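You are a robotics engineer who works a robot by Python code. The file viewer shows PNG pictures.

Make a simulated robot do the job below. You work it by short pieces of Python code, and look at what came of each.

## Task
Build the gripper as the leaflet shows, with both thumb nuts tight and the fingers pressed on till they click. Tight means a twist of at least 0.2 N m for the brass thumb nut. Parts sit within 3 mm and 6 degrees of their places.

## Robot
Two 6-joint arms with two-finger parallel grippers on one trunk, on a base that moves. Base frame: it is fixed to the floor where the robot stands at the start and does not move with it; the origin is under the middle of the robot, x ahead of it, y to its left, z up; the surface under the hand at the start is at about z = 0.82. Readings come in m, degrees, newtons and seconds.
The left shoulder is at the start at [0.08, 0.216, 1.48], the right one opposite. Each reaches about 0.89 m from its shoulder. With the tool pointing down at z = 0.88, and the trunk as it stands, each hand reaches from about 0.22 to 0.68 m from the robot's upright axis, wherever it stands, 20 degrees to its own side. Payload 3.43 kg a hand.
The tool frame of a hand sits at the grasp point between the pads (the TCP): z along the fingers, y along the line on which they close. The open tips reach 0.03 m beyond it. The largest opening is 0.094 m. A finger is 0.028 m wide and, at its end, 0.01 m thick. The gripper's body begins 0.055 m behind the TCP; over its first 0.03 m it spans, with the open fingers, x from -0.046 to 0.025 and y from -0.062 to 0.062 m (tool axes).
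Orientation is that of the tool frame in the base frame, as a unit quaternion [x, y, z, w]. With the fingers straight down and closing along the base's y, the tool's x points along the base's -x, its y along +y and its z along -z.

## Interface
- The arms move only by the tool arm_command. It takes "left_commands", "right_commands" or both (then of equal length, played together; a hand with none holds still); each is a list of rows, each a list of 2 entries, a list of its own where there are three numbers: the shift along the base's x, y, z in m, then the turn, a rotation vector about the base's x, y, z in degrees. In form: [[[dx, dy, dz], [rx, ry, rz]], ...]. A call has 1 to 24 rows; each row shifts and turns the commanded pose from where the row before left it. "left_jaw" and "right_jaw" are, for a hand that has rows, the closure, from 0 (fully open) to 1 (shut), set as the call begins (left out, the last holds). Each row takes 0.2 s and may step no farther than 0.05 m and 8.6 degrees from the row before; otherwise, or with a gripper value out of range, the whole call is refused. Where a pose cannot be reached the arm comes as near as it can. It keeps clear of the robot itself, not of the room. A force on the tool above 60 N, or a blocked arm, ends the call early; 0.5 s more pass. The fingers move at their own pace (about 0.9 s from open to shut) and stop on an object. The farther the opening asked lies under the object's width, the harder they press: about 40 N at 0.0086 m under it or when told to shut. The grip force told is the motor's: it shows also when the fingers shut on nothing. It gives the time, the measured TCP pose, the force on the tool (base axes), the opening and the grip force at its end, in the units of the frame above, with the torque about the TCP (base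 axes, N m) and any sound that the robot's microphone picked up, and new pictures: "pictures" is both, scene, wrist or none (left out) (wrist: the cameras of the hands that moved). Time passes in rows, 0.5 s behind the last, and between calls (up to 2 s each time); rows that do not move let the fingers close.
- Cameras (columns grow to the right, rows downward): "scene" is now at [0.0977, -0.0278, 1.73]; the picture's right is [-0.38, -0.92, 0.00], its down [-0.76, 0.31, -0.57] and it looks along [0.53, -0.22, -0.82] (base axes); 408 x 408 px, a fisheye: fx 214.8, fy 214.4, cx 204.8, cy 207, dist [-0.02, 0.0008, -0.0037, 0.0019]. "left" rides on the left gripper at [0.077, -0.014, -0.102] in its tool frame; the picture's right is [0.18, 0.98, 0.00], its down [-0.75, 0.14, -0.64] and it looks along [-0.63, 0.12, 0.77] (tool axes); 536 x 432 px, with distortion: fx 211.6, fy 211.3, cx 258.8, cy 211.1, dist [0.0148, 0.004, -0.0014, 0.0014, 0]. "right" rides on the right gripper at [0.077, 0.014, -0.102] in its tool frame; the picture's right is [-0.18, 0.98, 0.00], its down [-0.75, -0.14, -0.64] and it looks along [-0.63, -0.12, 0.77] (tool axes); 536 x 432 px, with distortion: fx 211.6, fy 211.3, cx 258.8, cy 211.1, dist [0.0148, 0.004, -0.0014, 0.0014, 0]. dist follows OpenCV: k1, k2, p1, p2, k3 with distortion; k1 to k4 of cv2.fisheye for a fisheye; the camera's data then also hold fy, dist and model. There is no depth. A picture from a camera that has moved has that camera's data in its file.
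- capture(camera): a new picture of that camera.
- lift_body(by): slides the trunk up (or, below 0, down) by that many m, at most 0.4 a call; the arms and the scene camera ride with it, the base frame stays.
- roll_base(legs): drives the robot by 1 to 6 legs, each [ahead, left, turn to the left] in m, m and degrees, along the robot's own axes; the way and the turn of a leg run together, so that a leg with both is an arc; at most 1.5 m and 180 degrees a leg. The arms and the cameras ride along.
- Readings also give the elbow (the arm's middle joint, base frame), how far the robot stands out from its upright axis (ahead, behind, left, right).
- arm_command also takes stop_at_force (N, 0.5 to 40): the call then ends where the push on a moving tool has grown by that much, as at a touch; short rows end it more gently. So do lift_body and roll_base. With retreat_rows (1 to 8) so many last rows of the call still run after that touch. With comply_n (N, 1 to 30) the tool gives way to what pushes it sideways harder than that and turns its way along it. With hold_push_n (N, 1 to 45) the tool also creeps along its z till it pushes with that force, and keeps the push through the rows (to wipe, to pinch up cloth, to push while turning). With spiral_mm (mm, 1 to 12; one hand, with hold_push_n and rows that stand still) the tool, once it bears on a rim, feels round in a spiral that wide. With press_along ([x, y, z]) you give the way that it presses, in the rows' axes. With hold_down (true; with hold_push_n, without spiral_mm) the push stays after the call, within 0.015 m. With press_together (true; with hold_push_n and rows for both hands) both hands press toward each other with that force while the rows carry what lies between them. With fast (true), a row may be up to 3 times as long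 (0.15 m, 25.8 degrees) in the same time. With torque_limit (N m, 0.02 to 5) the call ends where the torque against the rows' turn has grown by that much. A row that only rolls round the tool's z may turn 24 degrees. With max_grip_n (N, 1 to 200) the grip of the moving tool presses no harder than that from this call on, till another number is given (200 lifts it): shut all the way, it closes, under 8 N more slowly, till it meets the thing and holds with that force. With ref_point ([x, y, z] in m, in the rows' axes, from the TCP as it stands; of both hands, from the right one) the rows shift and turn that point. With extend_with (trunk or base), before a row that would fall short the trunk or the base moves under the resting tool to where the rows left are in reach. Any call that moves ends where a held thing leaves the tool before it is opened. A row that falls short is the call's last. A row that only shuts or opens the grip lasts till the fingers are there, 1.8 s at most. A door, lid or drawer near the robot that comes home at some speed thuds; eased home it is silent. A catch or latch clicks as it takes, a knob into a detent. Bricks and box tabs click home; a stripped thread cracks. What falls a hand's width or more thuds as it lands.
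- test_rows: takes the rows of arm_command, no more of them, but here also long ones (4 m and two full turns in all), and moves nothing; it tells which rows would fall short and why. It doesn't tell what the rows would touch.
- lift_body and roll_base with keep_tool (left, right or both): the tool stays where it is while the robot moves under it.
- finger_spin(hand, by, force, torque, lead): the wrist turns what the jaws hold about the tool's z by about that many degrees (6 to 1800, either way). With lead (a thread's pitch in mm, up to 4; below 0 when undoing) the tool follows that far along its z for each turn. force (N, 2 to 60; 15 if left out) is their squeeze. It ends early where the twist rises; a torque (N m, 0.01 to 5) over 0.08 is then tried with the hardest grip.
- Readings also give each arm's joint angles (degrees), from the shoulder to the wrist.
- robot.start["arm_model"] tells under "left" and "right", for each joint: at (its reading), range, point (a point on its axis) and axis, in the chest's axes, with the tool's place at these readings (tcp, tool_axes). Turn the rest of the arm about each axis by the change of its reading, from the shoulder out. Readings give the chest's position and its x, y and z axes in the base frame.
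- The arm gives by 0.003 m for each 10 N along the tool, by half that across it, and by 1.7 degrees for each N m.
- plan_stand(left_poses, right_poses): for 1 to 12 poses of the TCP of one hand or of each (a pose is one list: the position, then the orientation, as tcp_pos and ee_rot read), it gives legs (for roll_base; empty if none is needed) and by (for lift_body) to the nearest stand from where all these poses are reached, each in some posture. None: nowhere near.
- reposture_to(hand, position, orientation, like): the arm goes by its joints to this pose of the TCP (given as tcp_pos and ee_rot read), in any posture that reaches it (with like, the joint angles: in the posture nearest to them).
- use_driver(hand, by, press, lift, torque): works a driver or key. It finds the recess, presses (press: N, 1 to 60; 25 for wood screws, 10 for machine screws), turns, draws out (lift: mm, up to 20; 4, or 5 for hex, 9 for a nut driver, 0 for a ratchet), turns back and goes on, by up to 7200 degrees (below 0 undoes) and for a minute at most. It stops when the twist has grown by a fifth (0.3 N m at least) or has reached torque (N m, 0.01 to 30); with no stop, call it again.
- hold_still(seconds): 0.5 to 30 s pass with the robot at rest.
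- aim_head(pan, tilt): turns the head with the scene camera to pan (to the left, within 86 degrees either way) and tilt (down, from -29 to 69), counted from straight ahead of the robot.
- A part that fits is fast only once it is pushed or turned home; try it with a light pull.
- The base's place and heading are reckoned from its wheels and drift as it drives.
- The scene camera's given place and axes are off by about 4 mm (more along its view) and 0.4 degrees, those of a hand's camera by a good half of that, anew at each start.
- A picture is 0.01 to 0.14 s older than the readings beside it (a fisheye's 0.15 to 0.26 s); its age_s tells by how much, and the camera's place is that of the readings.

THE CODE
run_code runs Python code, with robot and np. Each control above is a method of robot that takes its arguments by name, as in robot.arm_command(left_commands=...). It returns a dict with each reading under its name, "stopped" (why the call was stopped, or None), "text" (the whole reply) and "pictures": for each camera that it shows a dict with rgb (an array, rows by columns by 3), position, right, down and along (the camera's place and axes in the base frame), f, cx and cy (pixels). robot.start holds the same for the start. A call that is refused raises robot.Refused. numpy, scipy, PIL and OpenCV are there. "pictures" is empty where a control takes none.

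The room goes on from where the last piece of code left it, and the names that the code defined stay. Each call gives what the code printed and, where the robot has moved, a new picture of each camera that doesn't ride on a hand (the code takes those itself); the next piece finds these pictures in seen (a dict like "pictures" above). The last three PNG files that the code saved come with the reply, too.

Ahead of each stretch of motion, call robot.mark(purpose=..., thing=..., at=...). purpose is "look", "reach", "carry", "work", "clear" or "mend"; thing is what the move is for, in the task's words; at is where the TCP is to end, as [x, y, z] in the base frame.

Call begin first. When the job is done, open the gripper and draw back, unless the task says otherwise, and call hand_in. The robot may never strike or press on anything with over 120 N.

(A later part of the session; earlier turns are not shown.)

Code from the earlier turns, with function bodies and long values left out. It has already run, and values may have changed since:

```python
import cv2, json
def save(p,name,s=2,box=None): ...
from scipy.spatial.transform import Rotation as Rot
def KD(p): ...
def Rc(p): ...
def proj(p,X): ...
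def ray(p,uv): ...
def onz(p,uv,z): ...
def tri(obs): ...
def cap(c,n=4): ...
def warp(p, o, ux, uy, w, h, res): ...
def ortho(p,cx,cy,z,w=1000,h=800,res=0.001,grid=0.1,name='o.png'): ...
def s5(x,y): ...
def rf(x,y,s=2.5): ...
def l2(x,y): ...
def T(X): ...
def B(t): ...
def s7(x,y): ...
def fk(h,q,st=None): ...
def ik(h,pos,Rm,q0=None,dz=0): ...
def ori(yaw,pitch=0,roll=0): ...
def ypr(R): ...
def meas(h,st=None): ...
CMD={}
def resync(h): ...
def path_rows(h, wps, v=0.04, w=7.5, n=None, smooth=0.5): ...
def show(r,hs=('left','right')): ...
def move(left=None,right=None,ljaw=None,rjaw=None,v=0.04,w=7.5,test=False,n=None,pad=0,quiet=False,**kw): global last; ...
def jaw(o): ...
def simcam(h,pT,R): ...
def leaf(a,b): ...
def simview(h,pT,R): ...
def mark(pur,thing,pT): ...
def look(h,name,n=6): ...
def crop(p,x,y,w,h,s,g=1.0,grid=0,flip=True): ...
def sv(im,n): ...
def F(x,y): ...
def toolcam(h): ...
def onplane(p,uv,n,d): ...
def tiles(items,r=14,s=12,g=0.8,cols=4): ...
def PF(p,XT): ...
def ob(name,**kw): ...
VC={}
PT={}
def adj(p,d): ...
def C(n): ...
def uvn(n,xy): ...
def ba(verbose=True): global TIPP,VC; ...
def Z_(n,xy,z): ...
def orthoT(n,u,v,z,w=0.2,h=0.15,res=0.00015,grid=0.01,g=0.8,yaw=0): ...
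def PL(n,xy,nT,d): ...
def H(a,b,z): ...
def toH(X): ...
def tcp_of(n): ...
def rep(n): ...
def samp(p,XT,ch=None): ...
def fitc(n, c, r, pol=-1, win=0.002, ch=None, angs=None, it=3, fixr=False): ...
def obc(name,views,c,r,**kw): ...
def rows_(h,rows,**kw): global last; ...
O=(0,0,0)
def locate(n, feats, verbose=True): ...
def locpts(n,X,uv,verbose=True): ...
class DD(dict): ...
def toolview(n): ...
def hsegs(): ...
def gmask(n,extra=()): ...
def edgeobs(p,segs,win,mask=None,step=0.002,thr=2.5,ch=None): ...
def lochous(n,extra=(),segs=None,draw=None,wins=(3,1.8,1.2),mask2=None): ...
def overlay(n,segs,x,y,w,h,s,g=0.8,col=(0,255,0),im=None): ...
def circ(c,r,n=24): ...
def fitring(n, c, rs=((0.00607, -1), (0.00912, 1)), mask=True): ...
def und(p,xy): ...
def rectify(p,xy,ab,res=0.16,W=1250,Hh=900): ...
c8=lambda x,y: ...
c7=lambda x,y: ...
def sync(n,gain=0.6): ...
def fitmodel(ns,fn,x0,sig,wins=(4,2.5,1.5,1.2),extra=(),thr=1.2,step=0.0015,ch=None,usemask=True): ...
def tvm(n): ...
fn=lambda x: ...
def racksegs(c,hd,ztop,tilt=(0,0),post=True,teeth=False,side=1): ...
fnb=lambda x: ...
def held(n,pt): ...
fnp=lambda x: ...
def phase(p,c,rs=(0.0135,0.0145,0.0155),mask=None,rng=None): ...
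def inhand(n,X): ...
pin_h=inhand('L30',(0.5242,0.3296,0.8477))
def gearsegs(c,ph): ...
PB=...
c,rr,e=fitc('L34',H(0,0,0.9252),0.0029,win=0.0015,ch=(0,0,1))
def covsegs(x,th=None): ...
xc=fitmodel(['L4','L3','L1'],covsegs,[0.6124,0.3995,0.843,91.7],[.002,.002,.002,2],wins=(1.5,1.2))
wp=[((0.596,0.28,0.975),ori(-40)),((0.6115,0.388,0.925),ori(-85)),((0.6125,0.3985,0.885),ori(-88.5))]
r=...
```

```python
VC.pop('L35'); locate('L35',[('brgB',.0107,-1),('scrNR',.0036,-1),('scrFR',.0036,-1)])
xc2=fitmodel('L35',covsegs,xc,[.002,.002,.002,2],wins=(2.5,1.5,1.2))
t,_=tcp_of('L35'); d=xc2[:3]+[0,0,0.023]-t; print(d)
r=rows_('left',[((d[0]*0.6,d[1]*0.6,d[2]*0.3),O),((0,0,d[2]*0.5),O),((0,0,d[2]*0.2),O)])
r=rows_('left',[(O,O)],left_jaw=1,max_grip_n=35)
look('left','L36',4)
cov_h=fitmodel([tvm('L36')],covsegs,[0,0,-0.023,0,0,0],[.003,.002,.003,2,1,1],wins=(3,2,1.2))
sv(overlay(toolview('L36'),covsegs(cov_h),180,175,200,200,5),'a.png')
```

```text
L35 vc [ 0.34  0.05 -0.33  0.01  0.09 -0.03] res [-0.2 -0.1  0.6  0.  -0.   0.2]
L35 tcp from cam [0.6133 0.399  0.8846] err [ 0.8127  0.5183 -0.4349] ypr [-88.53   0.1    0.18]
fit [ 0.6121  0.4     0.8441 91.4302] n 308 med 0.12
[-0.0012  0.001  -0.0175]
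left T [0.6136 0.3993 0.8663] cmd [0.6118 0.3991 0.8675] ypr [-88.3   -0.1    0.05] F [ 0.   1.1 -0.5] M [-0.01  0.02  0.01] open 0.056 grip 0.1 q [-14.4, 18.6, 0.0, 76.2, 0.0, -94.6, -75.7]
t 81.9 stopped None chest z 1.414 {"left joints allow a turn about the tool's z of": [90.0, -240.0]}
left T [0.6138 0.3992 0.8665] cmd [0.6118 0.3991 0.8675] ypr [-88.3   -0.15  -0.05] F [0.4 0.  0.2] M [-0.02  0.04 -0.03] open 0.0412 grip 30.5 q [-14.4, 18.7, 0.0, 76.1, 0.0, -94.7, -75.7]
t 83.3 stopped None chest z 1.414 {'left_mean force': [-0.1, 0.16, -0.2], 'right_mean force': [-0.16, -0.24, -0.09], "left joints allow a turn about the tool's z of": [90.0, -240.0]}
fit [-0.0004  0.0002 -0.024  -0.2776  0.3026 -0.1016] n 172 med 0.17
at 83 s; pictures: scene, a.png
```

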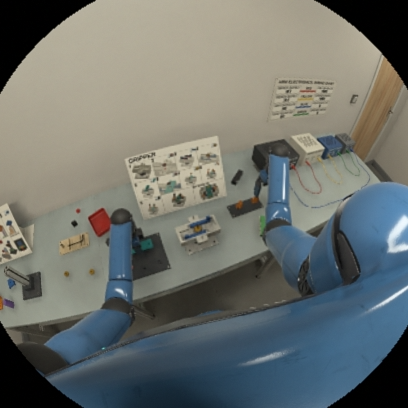

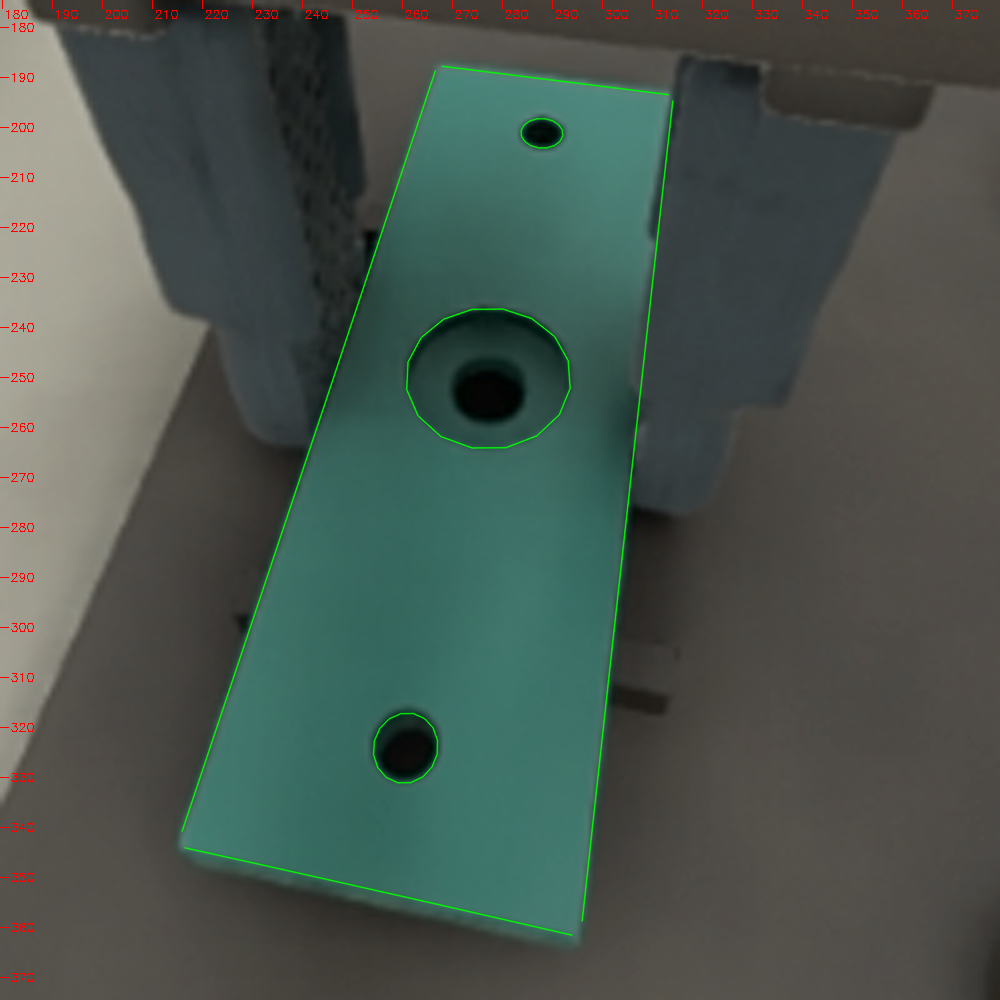

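```python
wp=[((0.6125,0.398,0.895),ori(-86)),((0.598,0.30,0.968),ori(-45)),(H(0.002,0.06,0.978),ori(-10)),(H(0.0004,0.004,0.976),ori(1.7)),(H(0.0004,0,0.9655),ori(1.75))]
r=move(left=wp,test=True,v=0.03)
if 'every row' in r['text']:
    mark('carry','the cover',H(0,0,0.9415))
    r=move(left=wp,v=0.03)
    CB=[(-.063,.063,-.022,.022,.023,.033)]
    look('left','L37',4); lochous('L37',CB)
    cov_h=fitmodel([tvm('L37')],covsegs,cov_h,[.003,.002,.001,2,1,1],wins=(2,1.2))
    def covpos(n):
        R=Rot.from_euler('ZYX',cov_h[3:],degrees=True).as_matrix()
        return [toH(held(n,cov_h[:3]+R@[s*0.048,0,-0.008]))[0]*1e3 for s in(1,-1)]
    print(covpos('L37'))
    sv(overlay('L37',hsegs(),140,180,280,200,5),'a.png')
```

```text
15 rows; every row is in reach
left T [0.5806 0.1384 0.9651] cmd [0.5798 0.1389 0.9655] ypr [ 1.72 -0.07 -0.15] F [-0.4  0.2  0. ] M [0.   0.01 0.  ] open 0.0411 grip 30.4 q [-42.1, 35.8, 0.0, 65.7, 0.2, -101.5, 42.1]
t 86.8 stopped None chest z 1.414 {"left joints allow a turn about the tool's z of": [210.0, -130.0]}
L37 edges 219 med res 0.12 vc [-0.29 -0.69 -0.96  0.02 -0.01  0.  ]
L37 tcp from cam [0.5795 0.1387 0.965 ] err [-0.288  -0.2251 -0.4887] ypr [ 1.69 -0.11 -0.16]
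fit [-0.0005  0.0001 -0.0239 -0.2509  0.4098 -0.3244] n 172 med 0.20
[array([ 47.4617,  -0.2782, 932.6961]), array([-48.5372,  -0.1781, 933.5657])]
at 87 s; pictures: scene, a.png
```

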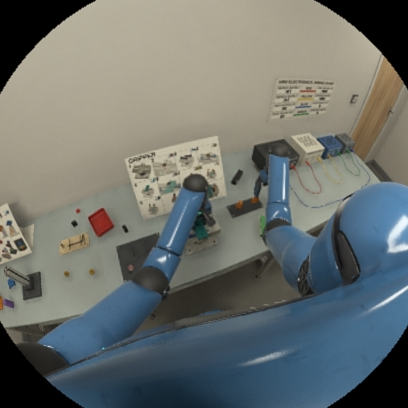

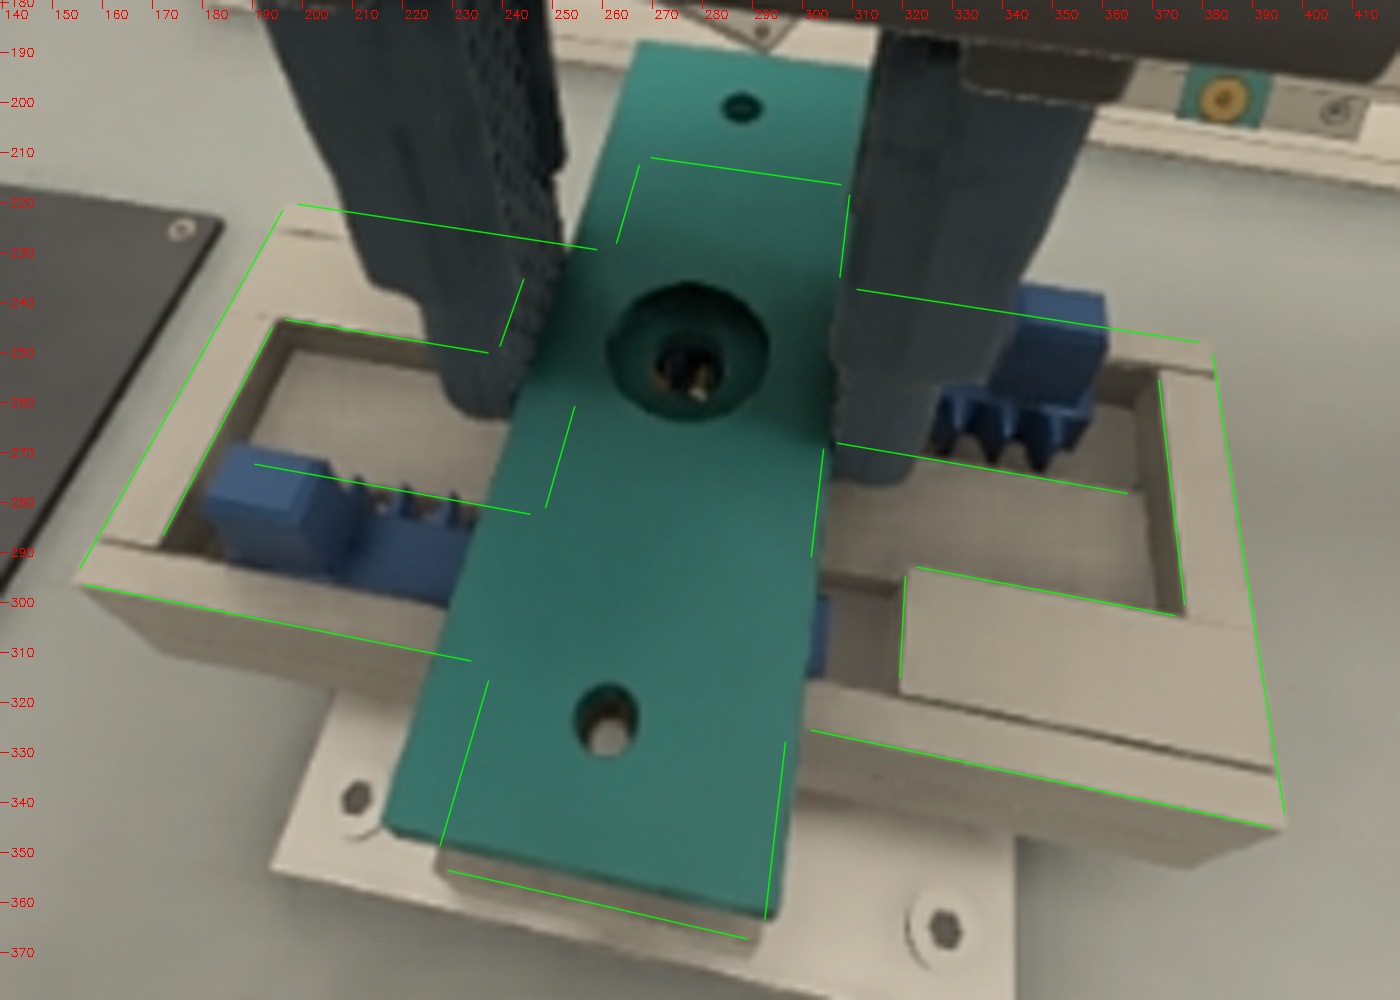

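```python
r=rows_('left',[((0.0002,0,-0.001),O)]+[((0,0,-0.001),O)]*6+[((0,0,-0.002),O)]*7+[((0,0,-0.001),O)]*8,stop_at_force=3)
look('left','L38',4); lochous('L38',CB)
cov_h=fitmodel([tvm('L38')],covsegs,cov_h,[.003,.002,.001,2,1,1],wins=(2,1.2)); print(covpos('L38'))
sv(overlay('L38',hsegs(),140,180,280,200,5),'a.png')
```

```text
left T [0.5821 0.1387 0.9602] cmd [0.5822 0.1386 0.9603] ypr [ 1.72 -0.22 -0.08] F [-1.6 -0.4  0. ] M [-0.    0.04  0.02] open 0.0411 grip 30.6 q [-42.1, 36.0, 0.0, 64.7, 0.2, -100.8, 42.1]
t 88.6 stopped stopped in row 6 (left hand): the force on the tool changed by as much as was asked; the commanded pose now lies on the row's line, as far along as the tool got chest z 1.414 {"left joints allow a turn about the tool's z of": [210.0, -130.0], 'stopped in row 6 (left hand)': "the force on the tool changed by as much as was asked; the commanded pose now lies on the row's line, as far along as the tool got"}
L38 edges 222 med res 0.10 vc [ 0.95 -0.62 -1.2   0.02  0.02  0.01]
L38 tcp from cam [0.5803 0.138  0.9608] err [-1.9181 -0.5971  0.5061] ypr [ 1.69 -0.16 -0.  ]
fit [-0.0005  0.0001 -0.0238 -0.2734  0.5286 -0.5964] n 171 med 0.20
[array([ 48.1478,  -0.8964, 928.4473]), array([-47.8489,  -0.7461, 929.6035])]
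at 89 s; pictures: scene, a.png
```

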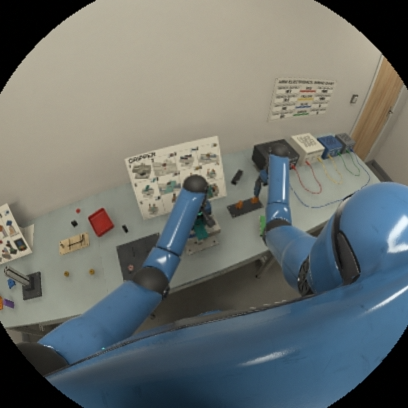

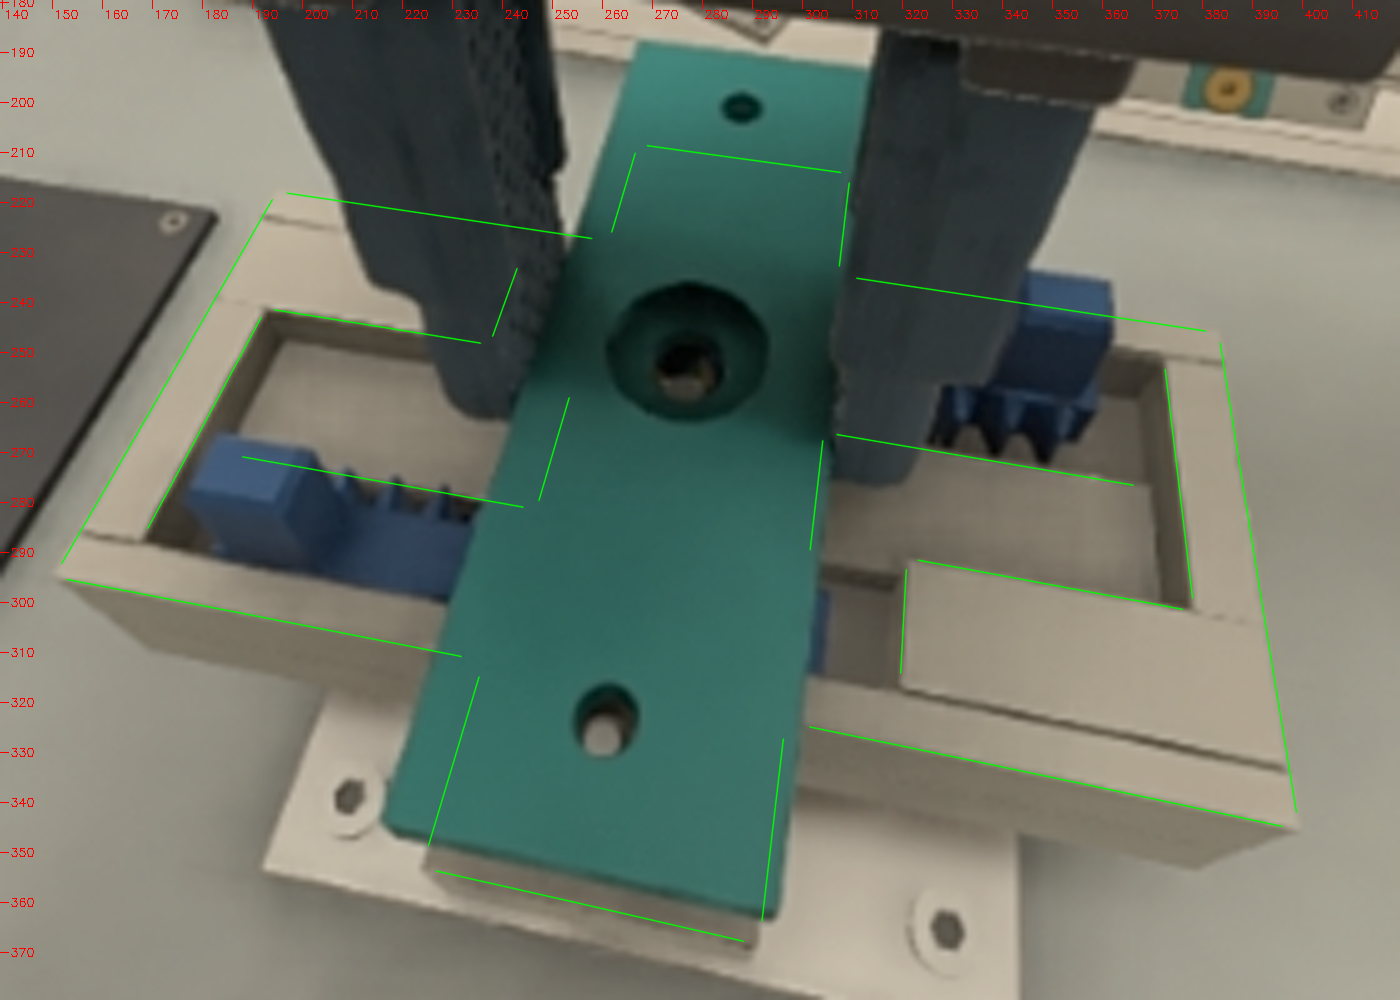

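```python
r=rows_('left',[((-0.0002,0.0004,0),O),((-0.0001,0.0003,-0.0003),O)]+[((0,0,-0.001),O)]*3+[((0,0,-0.002),O)]*6+[((0,0,-0.001),O)]*8,stop_at_force=5)
look('left','L39',4); lochous('L39',CB)
cov_h=fitmodel([tvm('L39')],covsegs,cov_h,[.003,.002,.001,2,1,1],wins=(2,1.2)); print(covpos('L39'))
sv(overlay('L39',hsegs(),130,175,290,200,5),'a.png')
```

```text
left T [0.5817 0.1377 0.9414] cmd [0.5818 0.1381 0.9417] ypr [ 1.57 -0.    0.  ] F [ 0.5 -0.5  1.2] M [ 0.02 -0.01  0.02] open 0.0411 grip 30.3 q [-42.2, 35.6, 0.0, 62.1, 0.0, -97.6, 42.1]
t 92.8 stopped stopped in row 18 (left hand): the force on the tool changed by as much as was asked; the commanded pose now lies on the row's line, as far along as the tool got chest z 1.414 {"left joints allow a turn about the tool's z of": [210.0, -130.0], 'stopped in row 18 (left hand)': "the force on the tool changed by as much as was asked; the commanded pose now lies on the row's line, as far along as the tool got"}
L39 edges 219 med res 0.11 vc [ 0.87 -0.56 -0.76  0.02  0.02 -0.02]
L39 tcp from cam [0.5796 0.1382 0.9422] err [-2.1457  0.0565  0.5312] ypr [ 1.64  0.08 -0.02]
fit [-0.0006  0.0002 -0.0238 -0.297   0.2864 -0.8242] n 166 med 0.21
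[array([ 47.6092,  -0.8556, 910.2147]), array([-48.386 ,  -0.5875, 910.5575])]
at 93 s; pictures: scene, a.png
```

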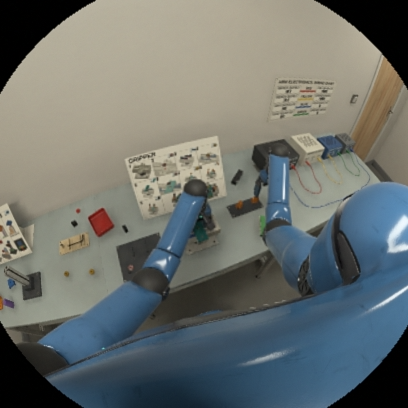

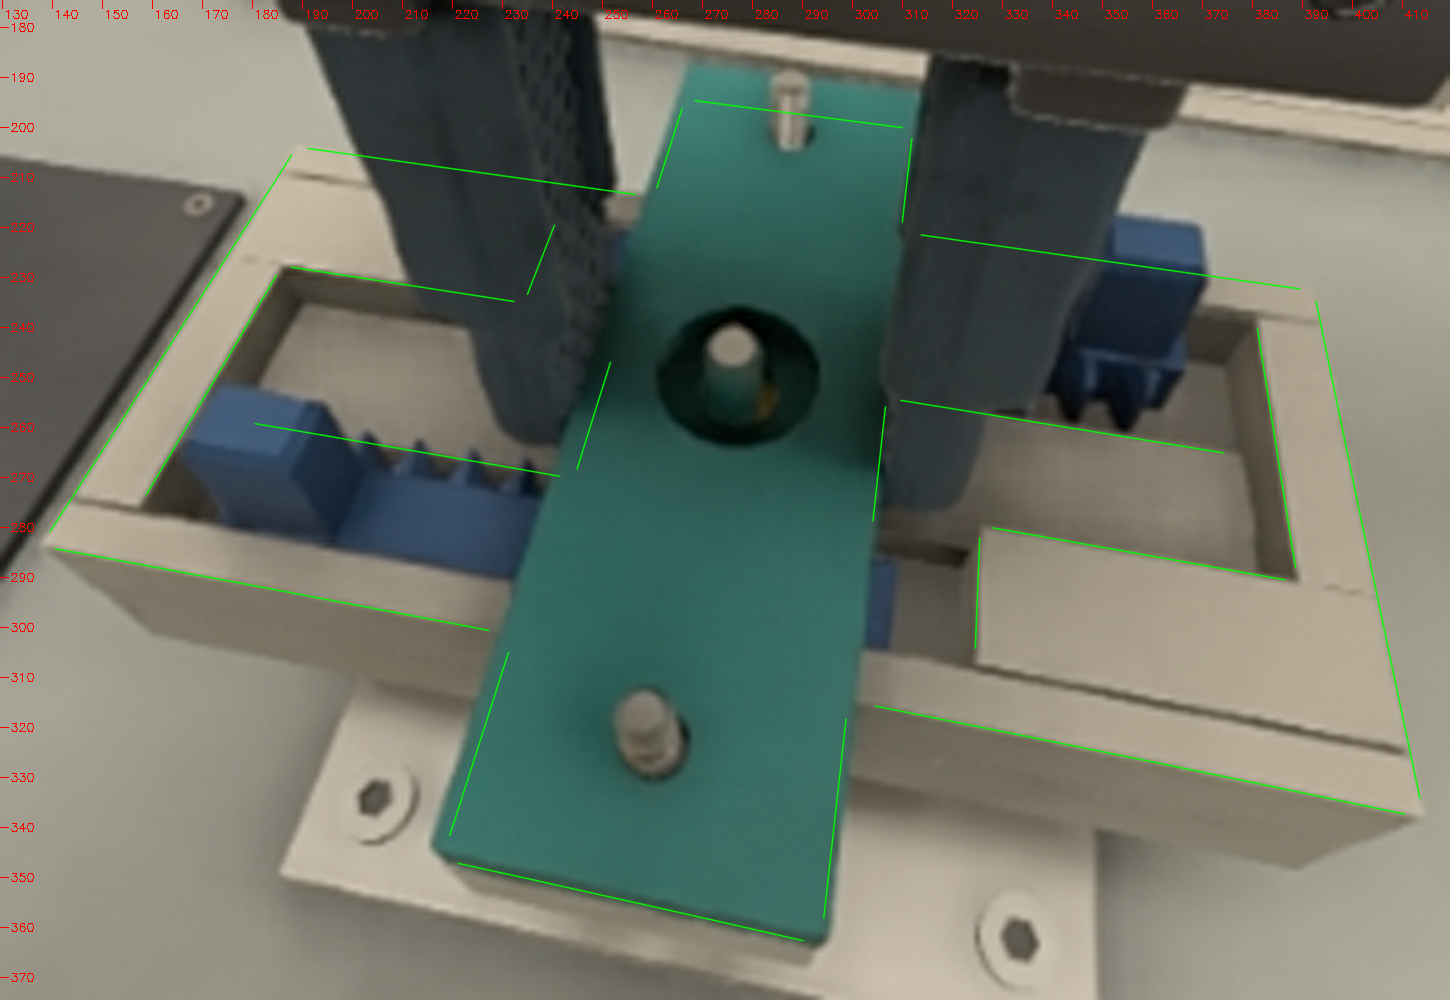

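```python
r=rows_('left',[((0.0,0.0003,0.0001),O),((0,0.0003,0),O)])
look('left','L40',4); lochous('L40',CB); print(covpos('L40'))
c,rr,e=fitc('L40',H(0,0,0.9252),0.0029,win=0.0015,ch=(1,0,0)); print(toH(c),rr,e)
sv(crop(L40,245,225,65,50,14,0.6,10),'a.png')
```

```text
left T [0.5795 0.1397 0.9409] cmd [0.5818 0.1387 0.9418] ypr [ 1.57 -0.11 -0.04] F [ 0.9  0.3 -0.1] M [-0.04 -0.02  0.05] open 0.0411 grip 30.2 q [-42.1, 35.4, 0.0, 62.6, 0.2, -97.9, 42.0]
t 93.3 stopped None chest z 1.414 {"left joints allow a turn about the tool's z of": [210.0, -130.0]}
L40 edges 220 med res 0.10 vc [-0.14  0.44 -1.02  0.01  0.02 -0.05]
L40 tcp from cam [0.5791 0.1395 0.9424] err [-2.6251  0.7736  0.6509] ypr [ 1.61 -0.08 -0.06]
[array([ 47.0747,   0.4307, 910.3015]), array([-48.9202,   0.7446, 910.918 ])]
[[-0.0003  0.0001  0.9252]] 0.003037683787739509 0.09760611505626907
at 93 s; pictures: scene, a.png
```

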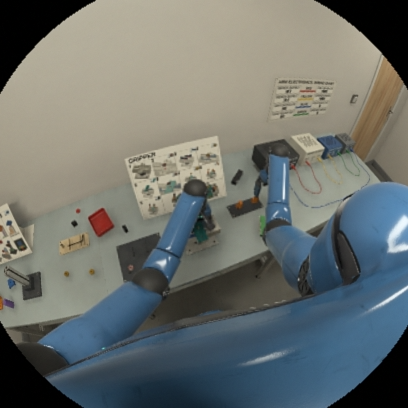

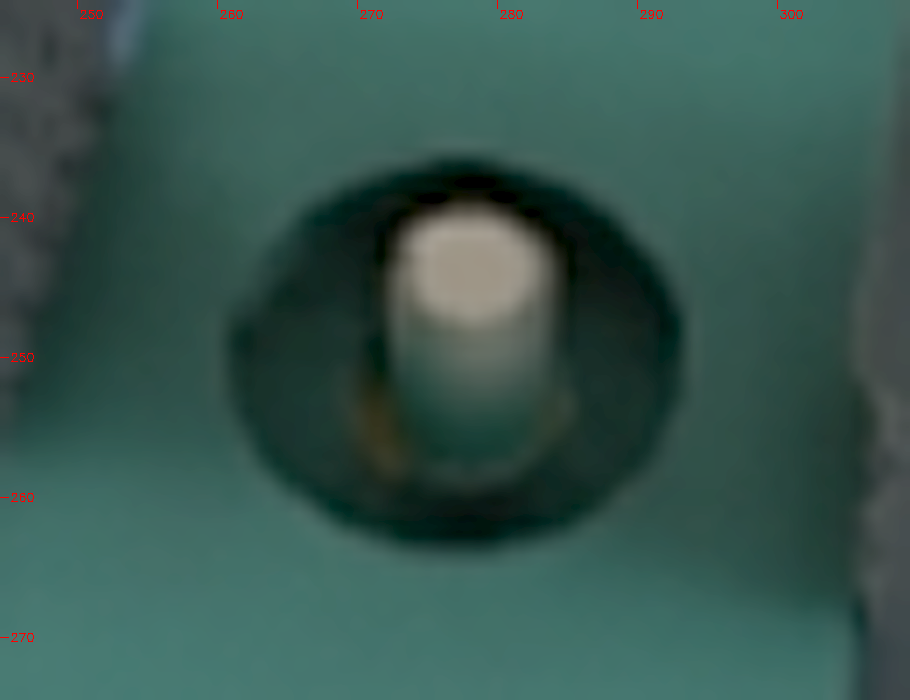

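```python
r=rows_('left',[((0.0002,-0.0002,0),O)])
look('left','L41',4); lochous('L41',CB); print(covpos('L41'))
sv(crop(L41,245,225,65,50,14,0.6,10),'a.png')
```

```text
left T [0.5796 0.1396 0.9407] cmd [0.582  0.1385 0.9418] ypr [ 1.57 -0.11 -0.04] F [-0.1 -0.6  0.5] M [-0.   -0.04  0.01] open 0.0411 grip 30.0 q [-42.1, 35.4, 0.0, 62.4, 0.1, -97.8, 42.0]
t 93.7 stopped None chest z 1.414 {"left joints allow a turn about the tool's z of": [210.0, -130.0]}
L41 edges 219 med res 0.11 vc [-0.18  0.44 -0.99  0.01  0.02 -0.05]
L41 tcp from cam [0.5792 0.1394 0.9423] err [-2.7318  0.8691  0.502 ] ypr [ 1.61 -0.03 -0.02]
[array([ 47.1929,   0.3478, 910.1937]), array([-48.7999,   0.6581, 910.7235])]
at 94 s; pictures: scene, a.png
```

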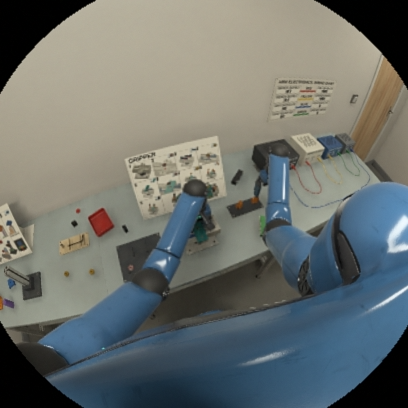

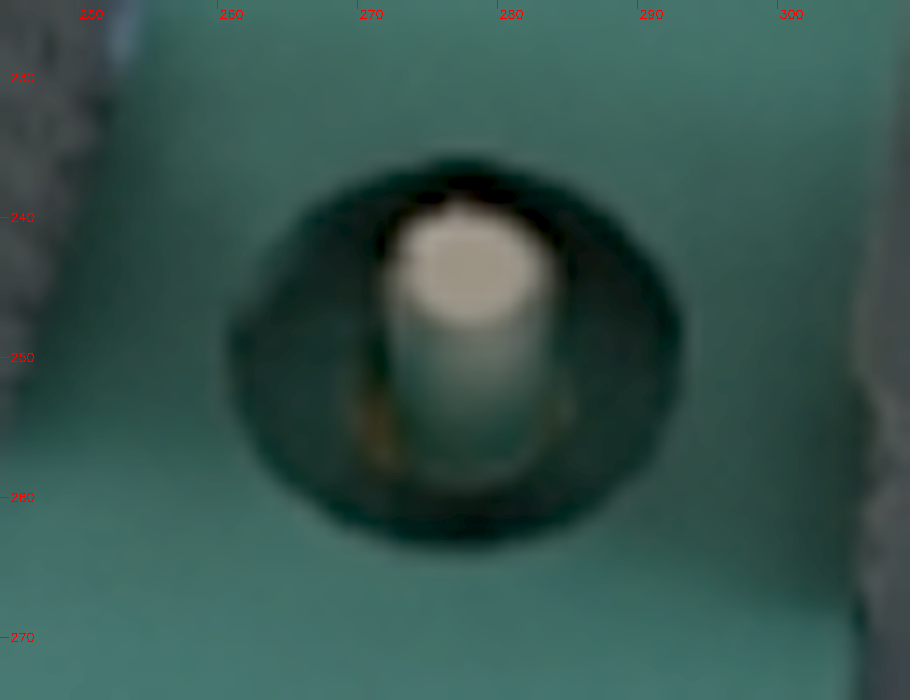

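```python
X,e=tri([(C('L5'),F(164.3,299)),(C('L28'),F(136,236)),(C('L4'),F(184.3,335))]); d=PT['brgB']-T(X); yb=np.degrees(np.arctan2(d[1],d[0])); print(T(X),e,yb,np.hypot(*d[:2]))
r=rows_('left',[((0.0002,-0.0003,0),O)])
mark('clear','the cover',H(0,0,0.975))
sync('L41',0.8)
r=rows_('left',[(O,O),(O,O),((0,0,0.004),O),((0,0,0.016),O),((0,0,0.013),O)],left_jaw=jaw(0.052))
look('left','L42',6); lochous('L42')
xc3=fitmodel('L42',covsegs,np.r_[H(0,0,0.9175),1.5,0,0],[.002,.002,.002,2,1,1],wins=(2,1.2)); print(toH(xc3[:3]))
c,rr,e=fitc('L42',H(0,0,0.9252),0.0029,win=0.0015,ch=(1,0,0)); print(toH(c),rr,e)
sv(crop(L42,170,195,220,190,5.5,0.7,10),'a.png')
```

```text
[0.5207 0.4668 0.8387] [array([-0.1, -0.2]), array([ 0.2, -0. ]), array([-0. ,  0.3])] -37.412232518714006 0.019609560836606327
left T [0.5797 0.1396 0.9406] cmd [0.5822 0.1382 0.9418] ypr [ 1.72 -0.07 -0.15] F [-0.7  0.1  0. ] M [ 0.04 -0.03  0.04] open 0.0411 grip 30.5 q [-42.1, 35.4, 0.0, 62.3, 0.1, -97.7, 42.0]
t 93.9 stopped None chest z 1.414 {"left joints allow a turn about the tool's z of": [210.0, -130.0]}
left T [0.5822 0.1404 0.9746] cmd [0.5798 0.1391 0.9752] ypr [ 1.72 -0.07 -0.15] F [-0.7  0.6  0.4] M [ 0.    0.01 -0.02] open 0.0521 grip 0.1 q [-42.0, 36.1, 0.0, 67.2, 0.1, -103.3, 41.9]
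t 95.6 stopped None chest z 1.414 {"left joints allow a turn about the tool's z of": [210.0, -130.0]}
L42 edges 280 med res 0.20 vc [ 0.9  -0.69 -1.46  0.03  0.02  0.03]
L42 tcp from cam [0.5811 0.1395 0.9758] err [1.312  0.3983 0.6543] ypr [ 1.66 -0.   -0.1 ]
fit [ 0.5784  0.1393  0.919   1.359  -0.2329 -0.1791] n 299 med 0.23
[[-0.001   0.0004  0.919 ]]
[[-0.0001  0.0004  0.9252]] 0.003067864118094719 0.12137870496870289
at 96 s; pictures: scene, a.png
```

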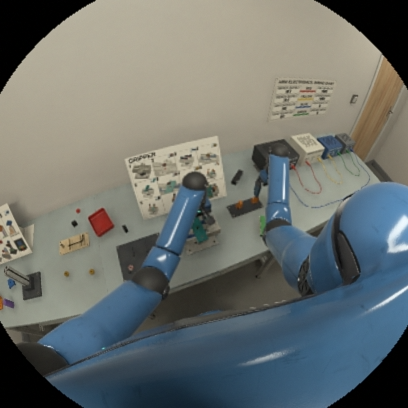

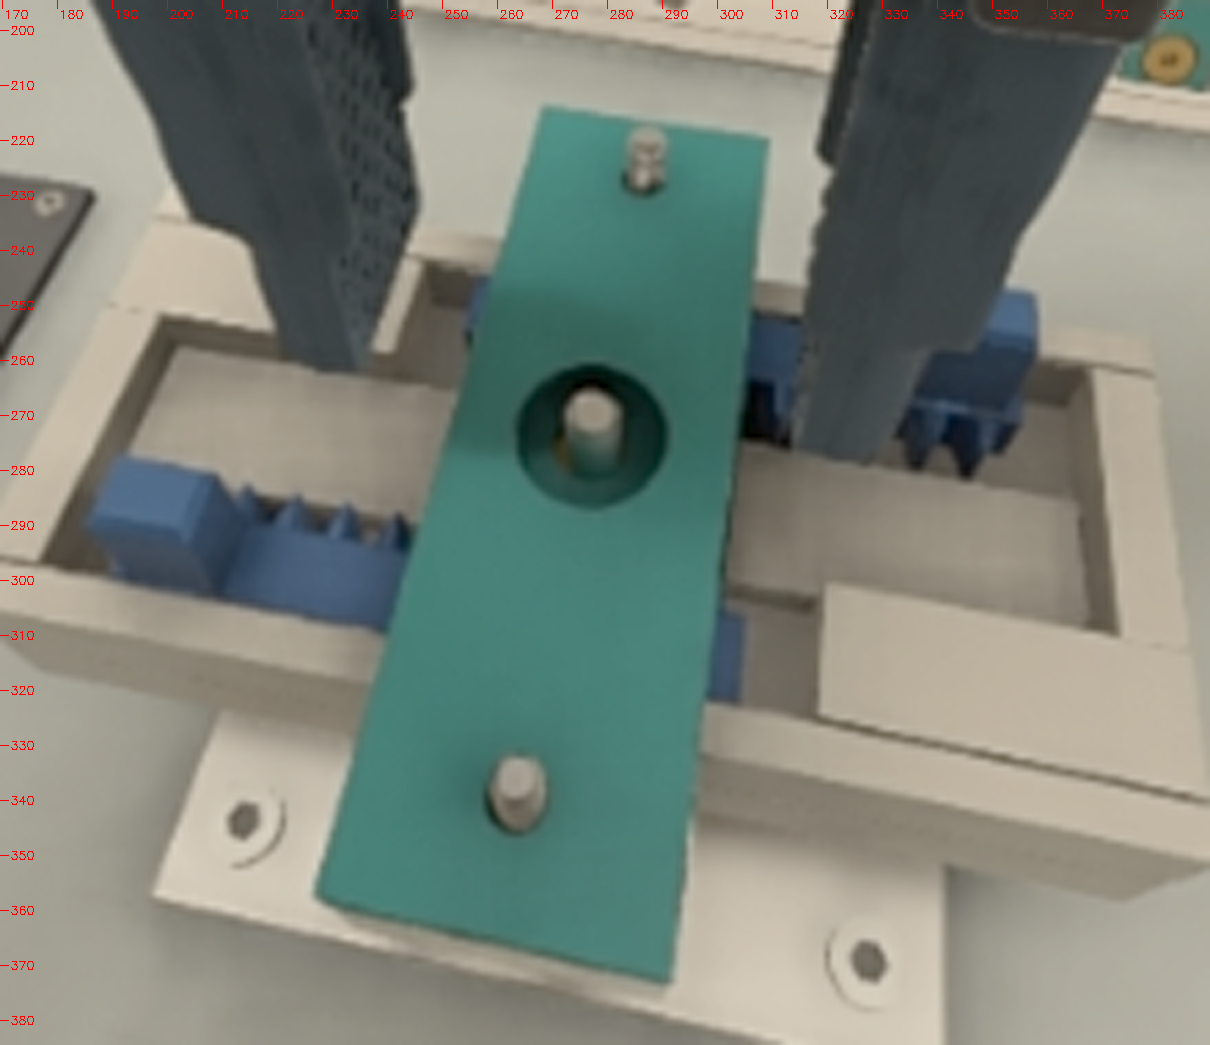

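```python
sync('L42',0.4)
wp=[((0.563,0.26,0.972),ori(-12)),((0.538,0.445,0.905),ori(-33)),((0.5363,0.454,0.872),ori(-35))]
r=move(left=wp,test=True)
if 'every row' in r['text']:
    mark('reach','the second bearing',(0.5363,0.4549,0.8585))
    r=move(left=wp,ljaw=jaw(0.034))
    look('left','L43',4); locate('L43',[('brgB',.0107,-1),('scrNL',.0036,-1),('scrNR',.0036,-1)])
    sv(crop(L43,160,180,360,190,4,0.7,10),'a.png')
```

```text
10 rows; every row is in reach
left T [0.5374 0.4555 0.8718] cmd [0.5363 0.454  0.872 ] ypr [-35.05  -0.3    0.2 ] F [-0.1 -0.6  0.2] M [-0.01  0.02  0.  ] open 0.0334 grip 0.0 q [-9.0, 4.8, 0.0, 95.5, -0.3, -100.5, -27.7]
t 98.1 stopped None chest z 1.414 {"left joints allow a turn about the tool's z of": [140.0, -200.0]}
L43 vc [ 0.5   0.47  0.36 -0.02  0.08 -0.03] res [-0.2  0.2  0.1 -0.2  0.2  0.1]
L43 tcp from cam [0.5373 0.4547 0.8727] err [1.0331 0.6999 0.6583] ypr [-34.96  -0.18   0.27]
at 98 s; pictures: scene, a.png
```

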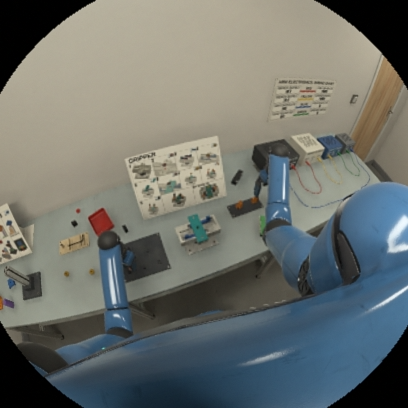

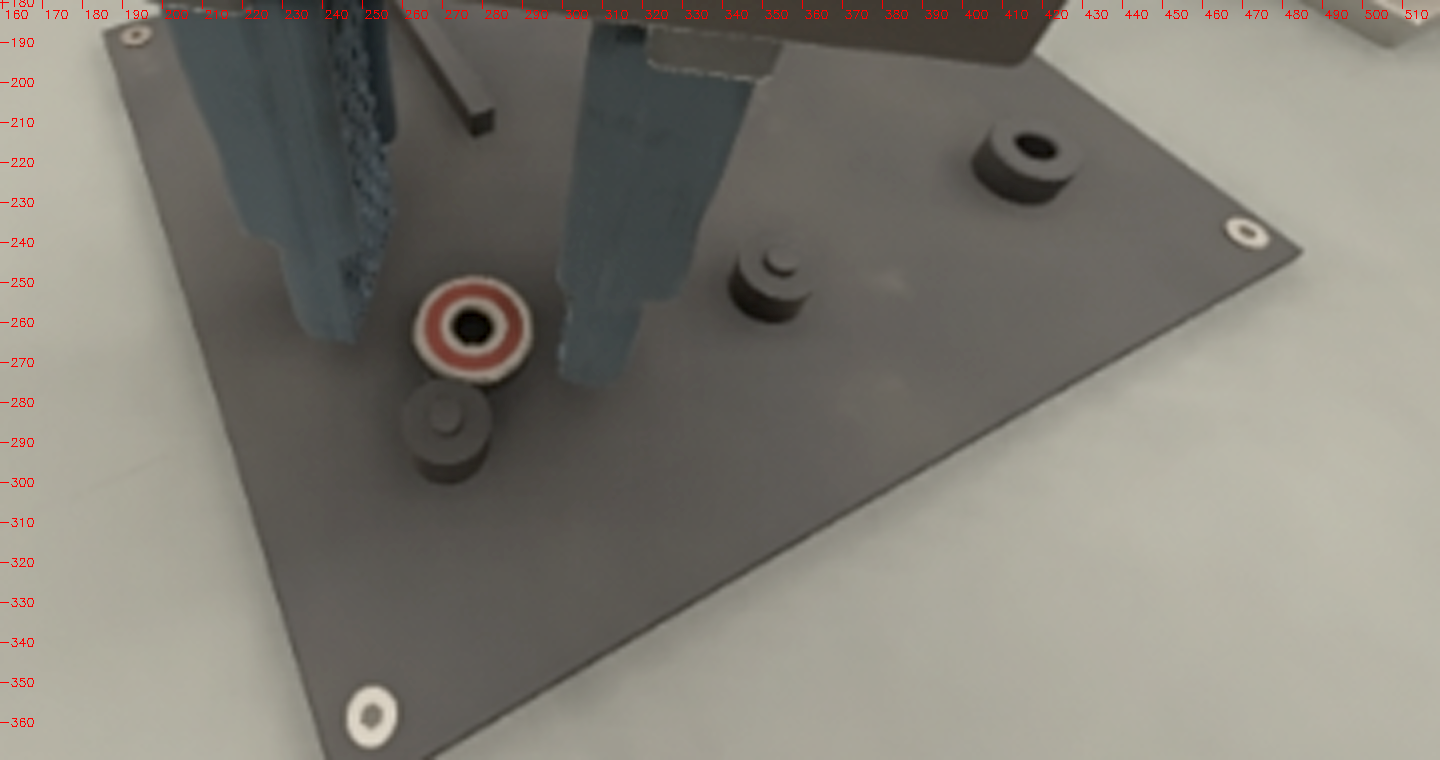

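```python
r=rows_('left',[((0,0,-0.004),O),((0,0,-0.007),O),((0,0,-0.0028),O)])
FE=[('scrFL',.0036,-1),('scrNL',.0036,-1),('scrNR',.0036,-1)]
look('left','L44',3); locate('L44',FE+[('brgB',.0107,-1)])
t,_=tcp_of('L44')
if abs(t[2]-0.8588)<0.0012:
    r=rows_('left',[(O,O)],left_jaw=1,max_grip_n=30)
    look('left','L45',4); locate('L45',FE)
    brg_h=inhand('L45',fitc('L45',PT['brgB'],0.00607,win=0.0015,ch=(0,1,1))[0]); print(brg_h,fitring('L45',PT['brgB']))
    sv(crop(L45,225,215,105,85,10,0.7,10),'a.png')
```

```text
left T [0.5377 0.455  0.8577] cmd [0.5363 0.454  0.8582] ypr [-35.05  -0.32   0.04] F [ 0.   0.9 -0.2] M [ 0.01 -0.02  0.  ] open 0.0334 grip 0.1 q [-8.9, 4.8, 0.0, 93.0, -0.2, -98.0, -27.8]
t 99.0 stopped None chest z 1.414 {"left joints allow a turn about the tool's z of": [140.0, -200.0]}
L44 vc [-0.28  0.52 -0.19 -0.02 -0.03  0.03] res [-0.1  0.1  0.2 -0.  -0.   0.  -0.2  0. ]
L44 tcp from cam [0.5376 0.455  0.8582] err [ 1.277   0.9793 -0.0286] ypr [-34.93  -0.26   0.16]
left T [0.5383 0.4548 0.8579] cmd [0.5363 0.454  0.8582] ypr [-35.05  -0.32   0.04] F [0.3 0.1 1.7] M [0.03 0.04 0.03] open 0.0209 grip 27.6 q [-8.9, 5.0, 0.0, 92.8, -0.2, -98.1, -27.8]
t 100.2 stopped None chest z 1.414 {'left_mean force': [0.1, -0.17, 0.04], 'right_mean force': [0.14, -0.19, 0.12], "left joints allow a turn about the tool's z of": [140.0, -200.0]}
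L45 vc [ 0.6   0.72 -0.02 -0.03  0.03 -0.  ] res [-0.1  0.1  0.1 -0.1  0.1  0.1]
L45 tcp from cam [0.5381 0.4548 0.8583] err [1.8392 0.8482 0.0821] ypr [-34.94  -0.32   0.14]
[-0.0011  0.0002 -0.0248] [537.2631 455.7895 833.4996   0.5256  -0.072 ]
at 100 s; pictures: scene, a.png
```

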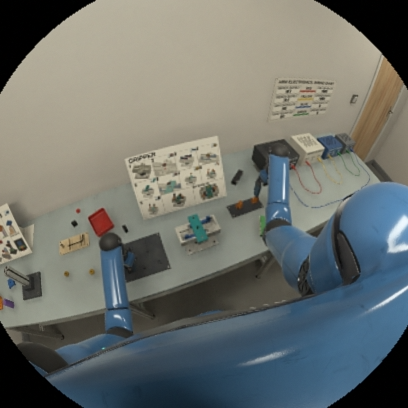

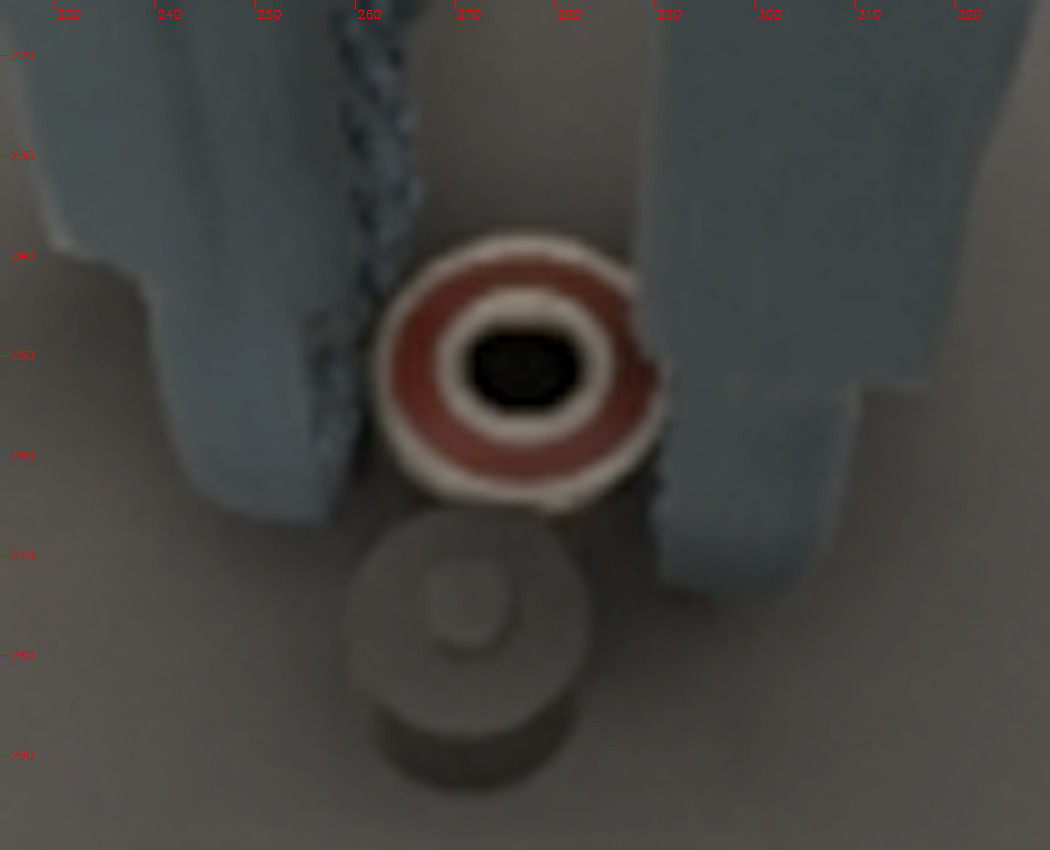

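```python
def tcp_for(X,R,off): return np.array(X)-T(R@ori(0).T@B(off))
sync('L45',0.5)
Rg=ori(-20); g=tcp_for(H(-0.0003,0.0003,0.9285+0.007),Rg,brg_h)
p0=T(CMD['left'][0])
wp=[(p0+[0.005,-0.004,0.015],ori(-35)),((0.545,0.42,0.92),ori(-33)),((0.567,0.26,0.972),ori(-24)),(g+[0,0.01,0.014],Rg),(g,Rg)]
r=move(left=wp,test=True,v=0.03)
if 'every row' in r['text']:
    mark('carry','the second bearing',H(0,0,0.948))
    r=move(left=wp,v=0.03)
    def covmask(n):
        m=np.zeros((432,536),np.uint8); q=proj(C(n),[B(H(a,b,z)) for a in(-.064,.064) for b in(-.023,.023) for z in(.909,.919)]); cv2.fillConvexPoly(m,cv2.convexHull(q.astype(np.int32)),1); return cv2.dilate(m,np.ones((3,3),np.uint8))
    look('left','L46',4); lochous('L46',mask2=covmask('L46'))
    print(fitc(toolview('L46'),brg_h,0.00607,win=0.0015,ch=(0,1,1)),toH(held('L46',brg_h-[0,0,0.007])))
    sv(overlay('L46',hsegs(),140,180,280,200,5),'a.png')
```

```text
14 rows; every row is in reach
left T [0.5786 0.138  0.9625] cmd [0.58   0.1386 0.9603] ypr [-20.26   0.14   0.21] F [ 0.2  0.1 -0.1] M [ 0.02 -0.01  0.03] open 0.0209 grip 27.2 q [-42.4, 35.7, 0.0, 65.7, -0.2, -101.2, 20.4]
t 103.5 stopped None chest z 1.414 {"left joints allow a turn about the tool's z of": [190.0, -150.0]}
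L46 edges 255 med res 0.11 vc [ 0.57 -1.68 -0.37  0.04  0.02 -0.02]
L46 tcp from cam [0.5788 0.1381 0.9631] err [-1.2558 -0.5751  2.8081] ypr [-20.18   0.28   0.14]
(array([-0.0011,  0.0002, -0.0248]), np.float64(0.006042071765247895), 0.03975863139430661) [[-0.0014 -0.0002  0.9313]]
at 103 s; pictures: scene, a.png
```

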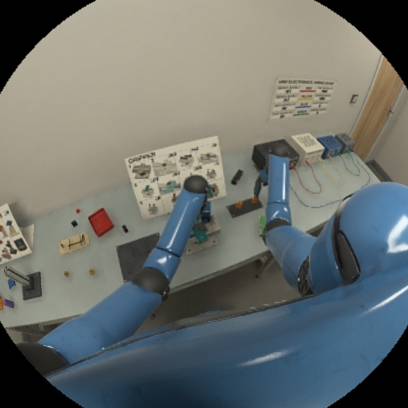

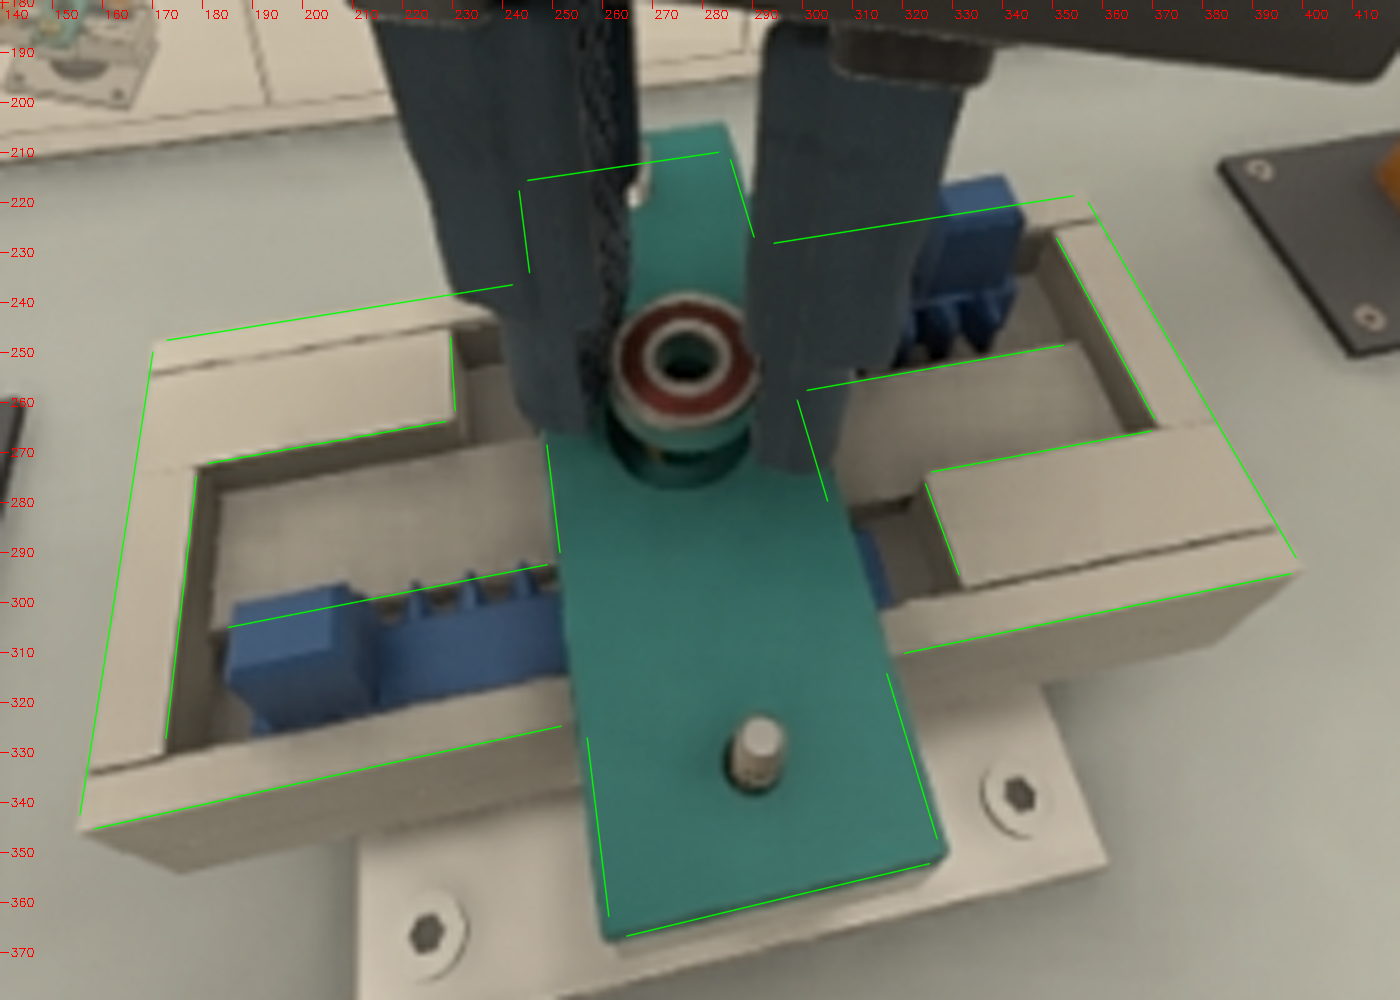

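```python
r=rows_('left',[((0.0002,0.0001,-0.0015),O),((0.0002,0.0001,-0.002),O),((0.0002,0,-0.001),O)])
look('left','L47',3); lochous('L47',mask2=covmask('L47')); print(toH(held('L47',brg_h-[0,0,0.007])))
```

```text
left T [0.5815 0.1381 0.9566] cmd [0.5806 0.1388 0.9558] ypr [-20.26   0.14   0.21] F [ 0.3  0.4 -1.3] M [ 0.04  0.05 -0.01] open 0.0209 grip 28.0 q [-42.3, 35.9, 0.0, 64.1, -0.2, -99.8, 20.3]
t 104.3 stopped None chest z 1.414 {"left joints allow a turn about the tool's z of": [190.0, -150.0]}
L47 edges 260 med res 0.20 vc [-0.33 -0.06 -0.53  0.01 -0.03  0.01]
L47 tcp from cam [0.5802 0.1373 0.9565] err [-0.4354 -1.5371  0.6643] ypr [-20.11   0.17   0.27]
[[-0.     -0.0009  0.9247]]
at 104 s; pictures: scene
```

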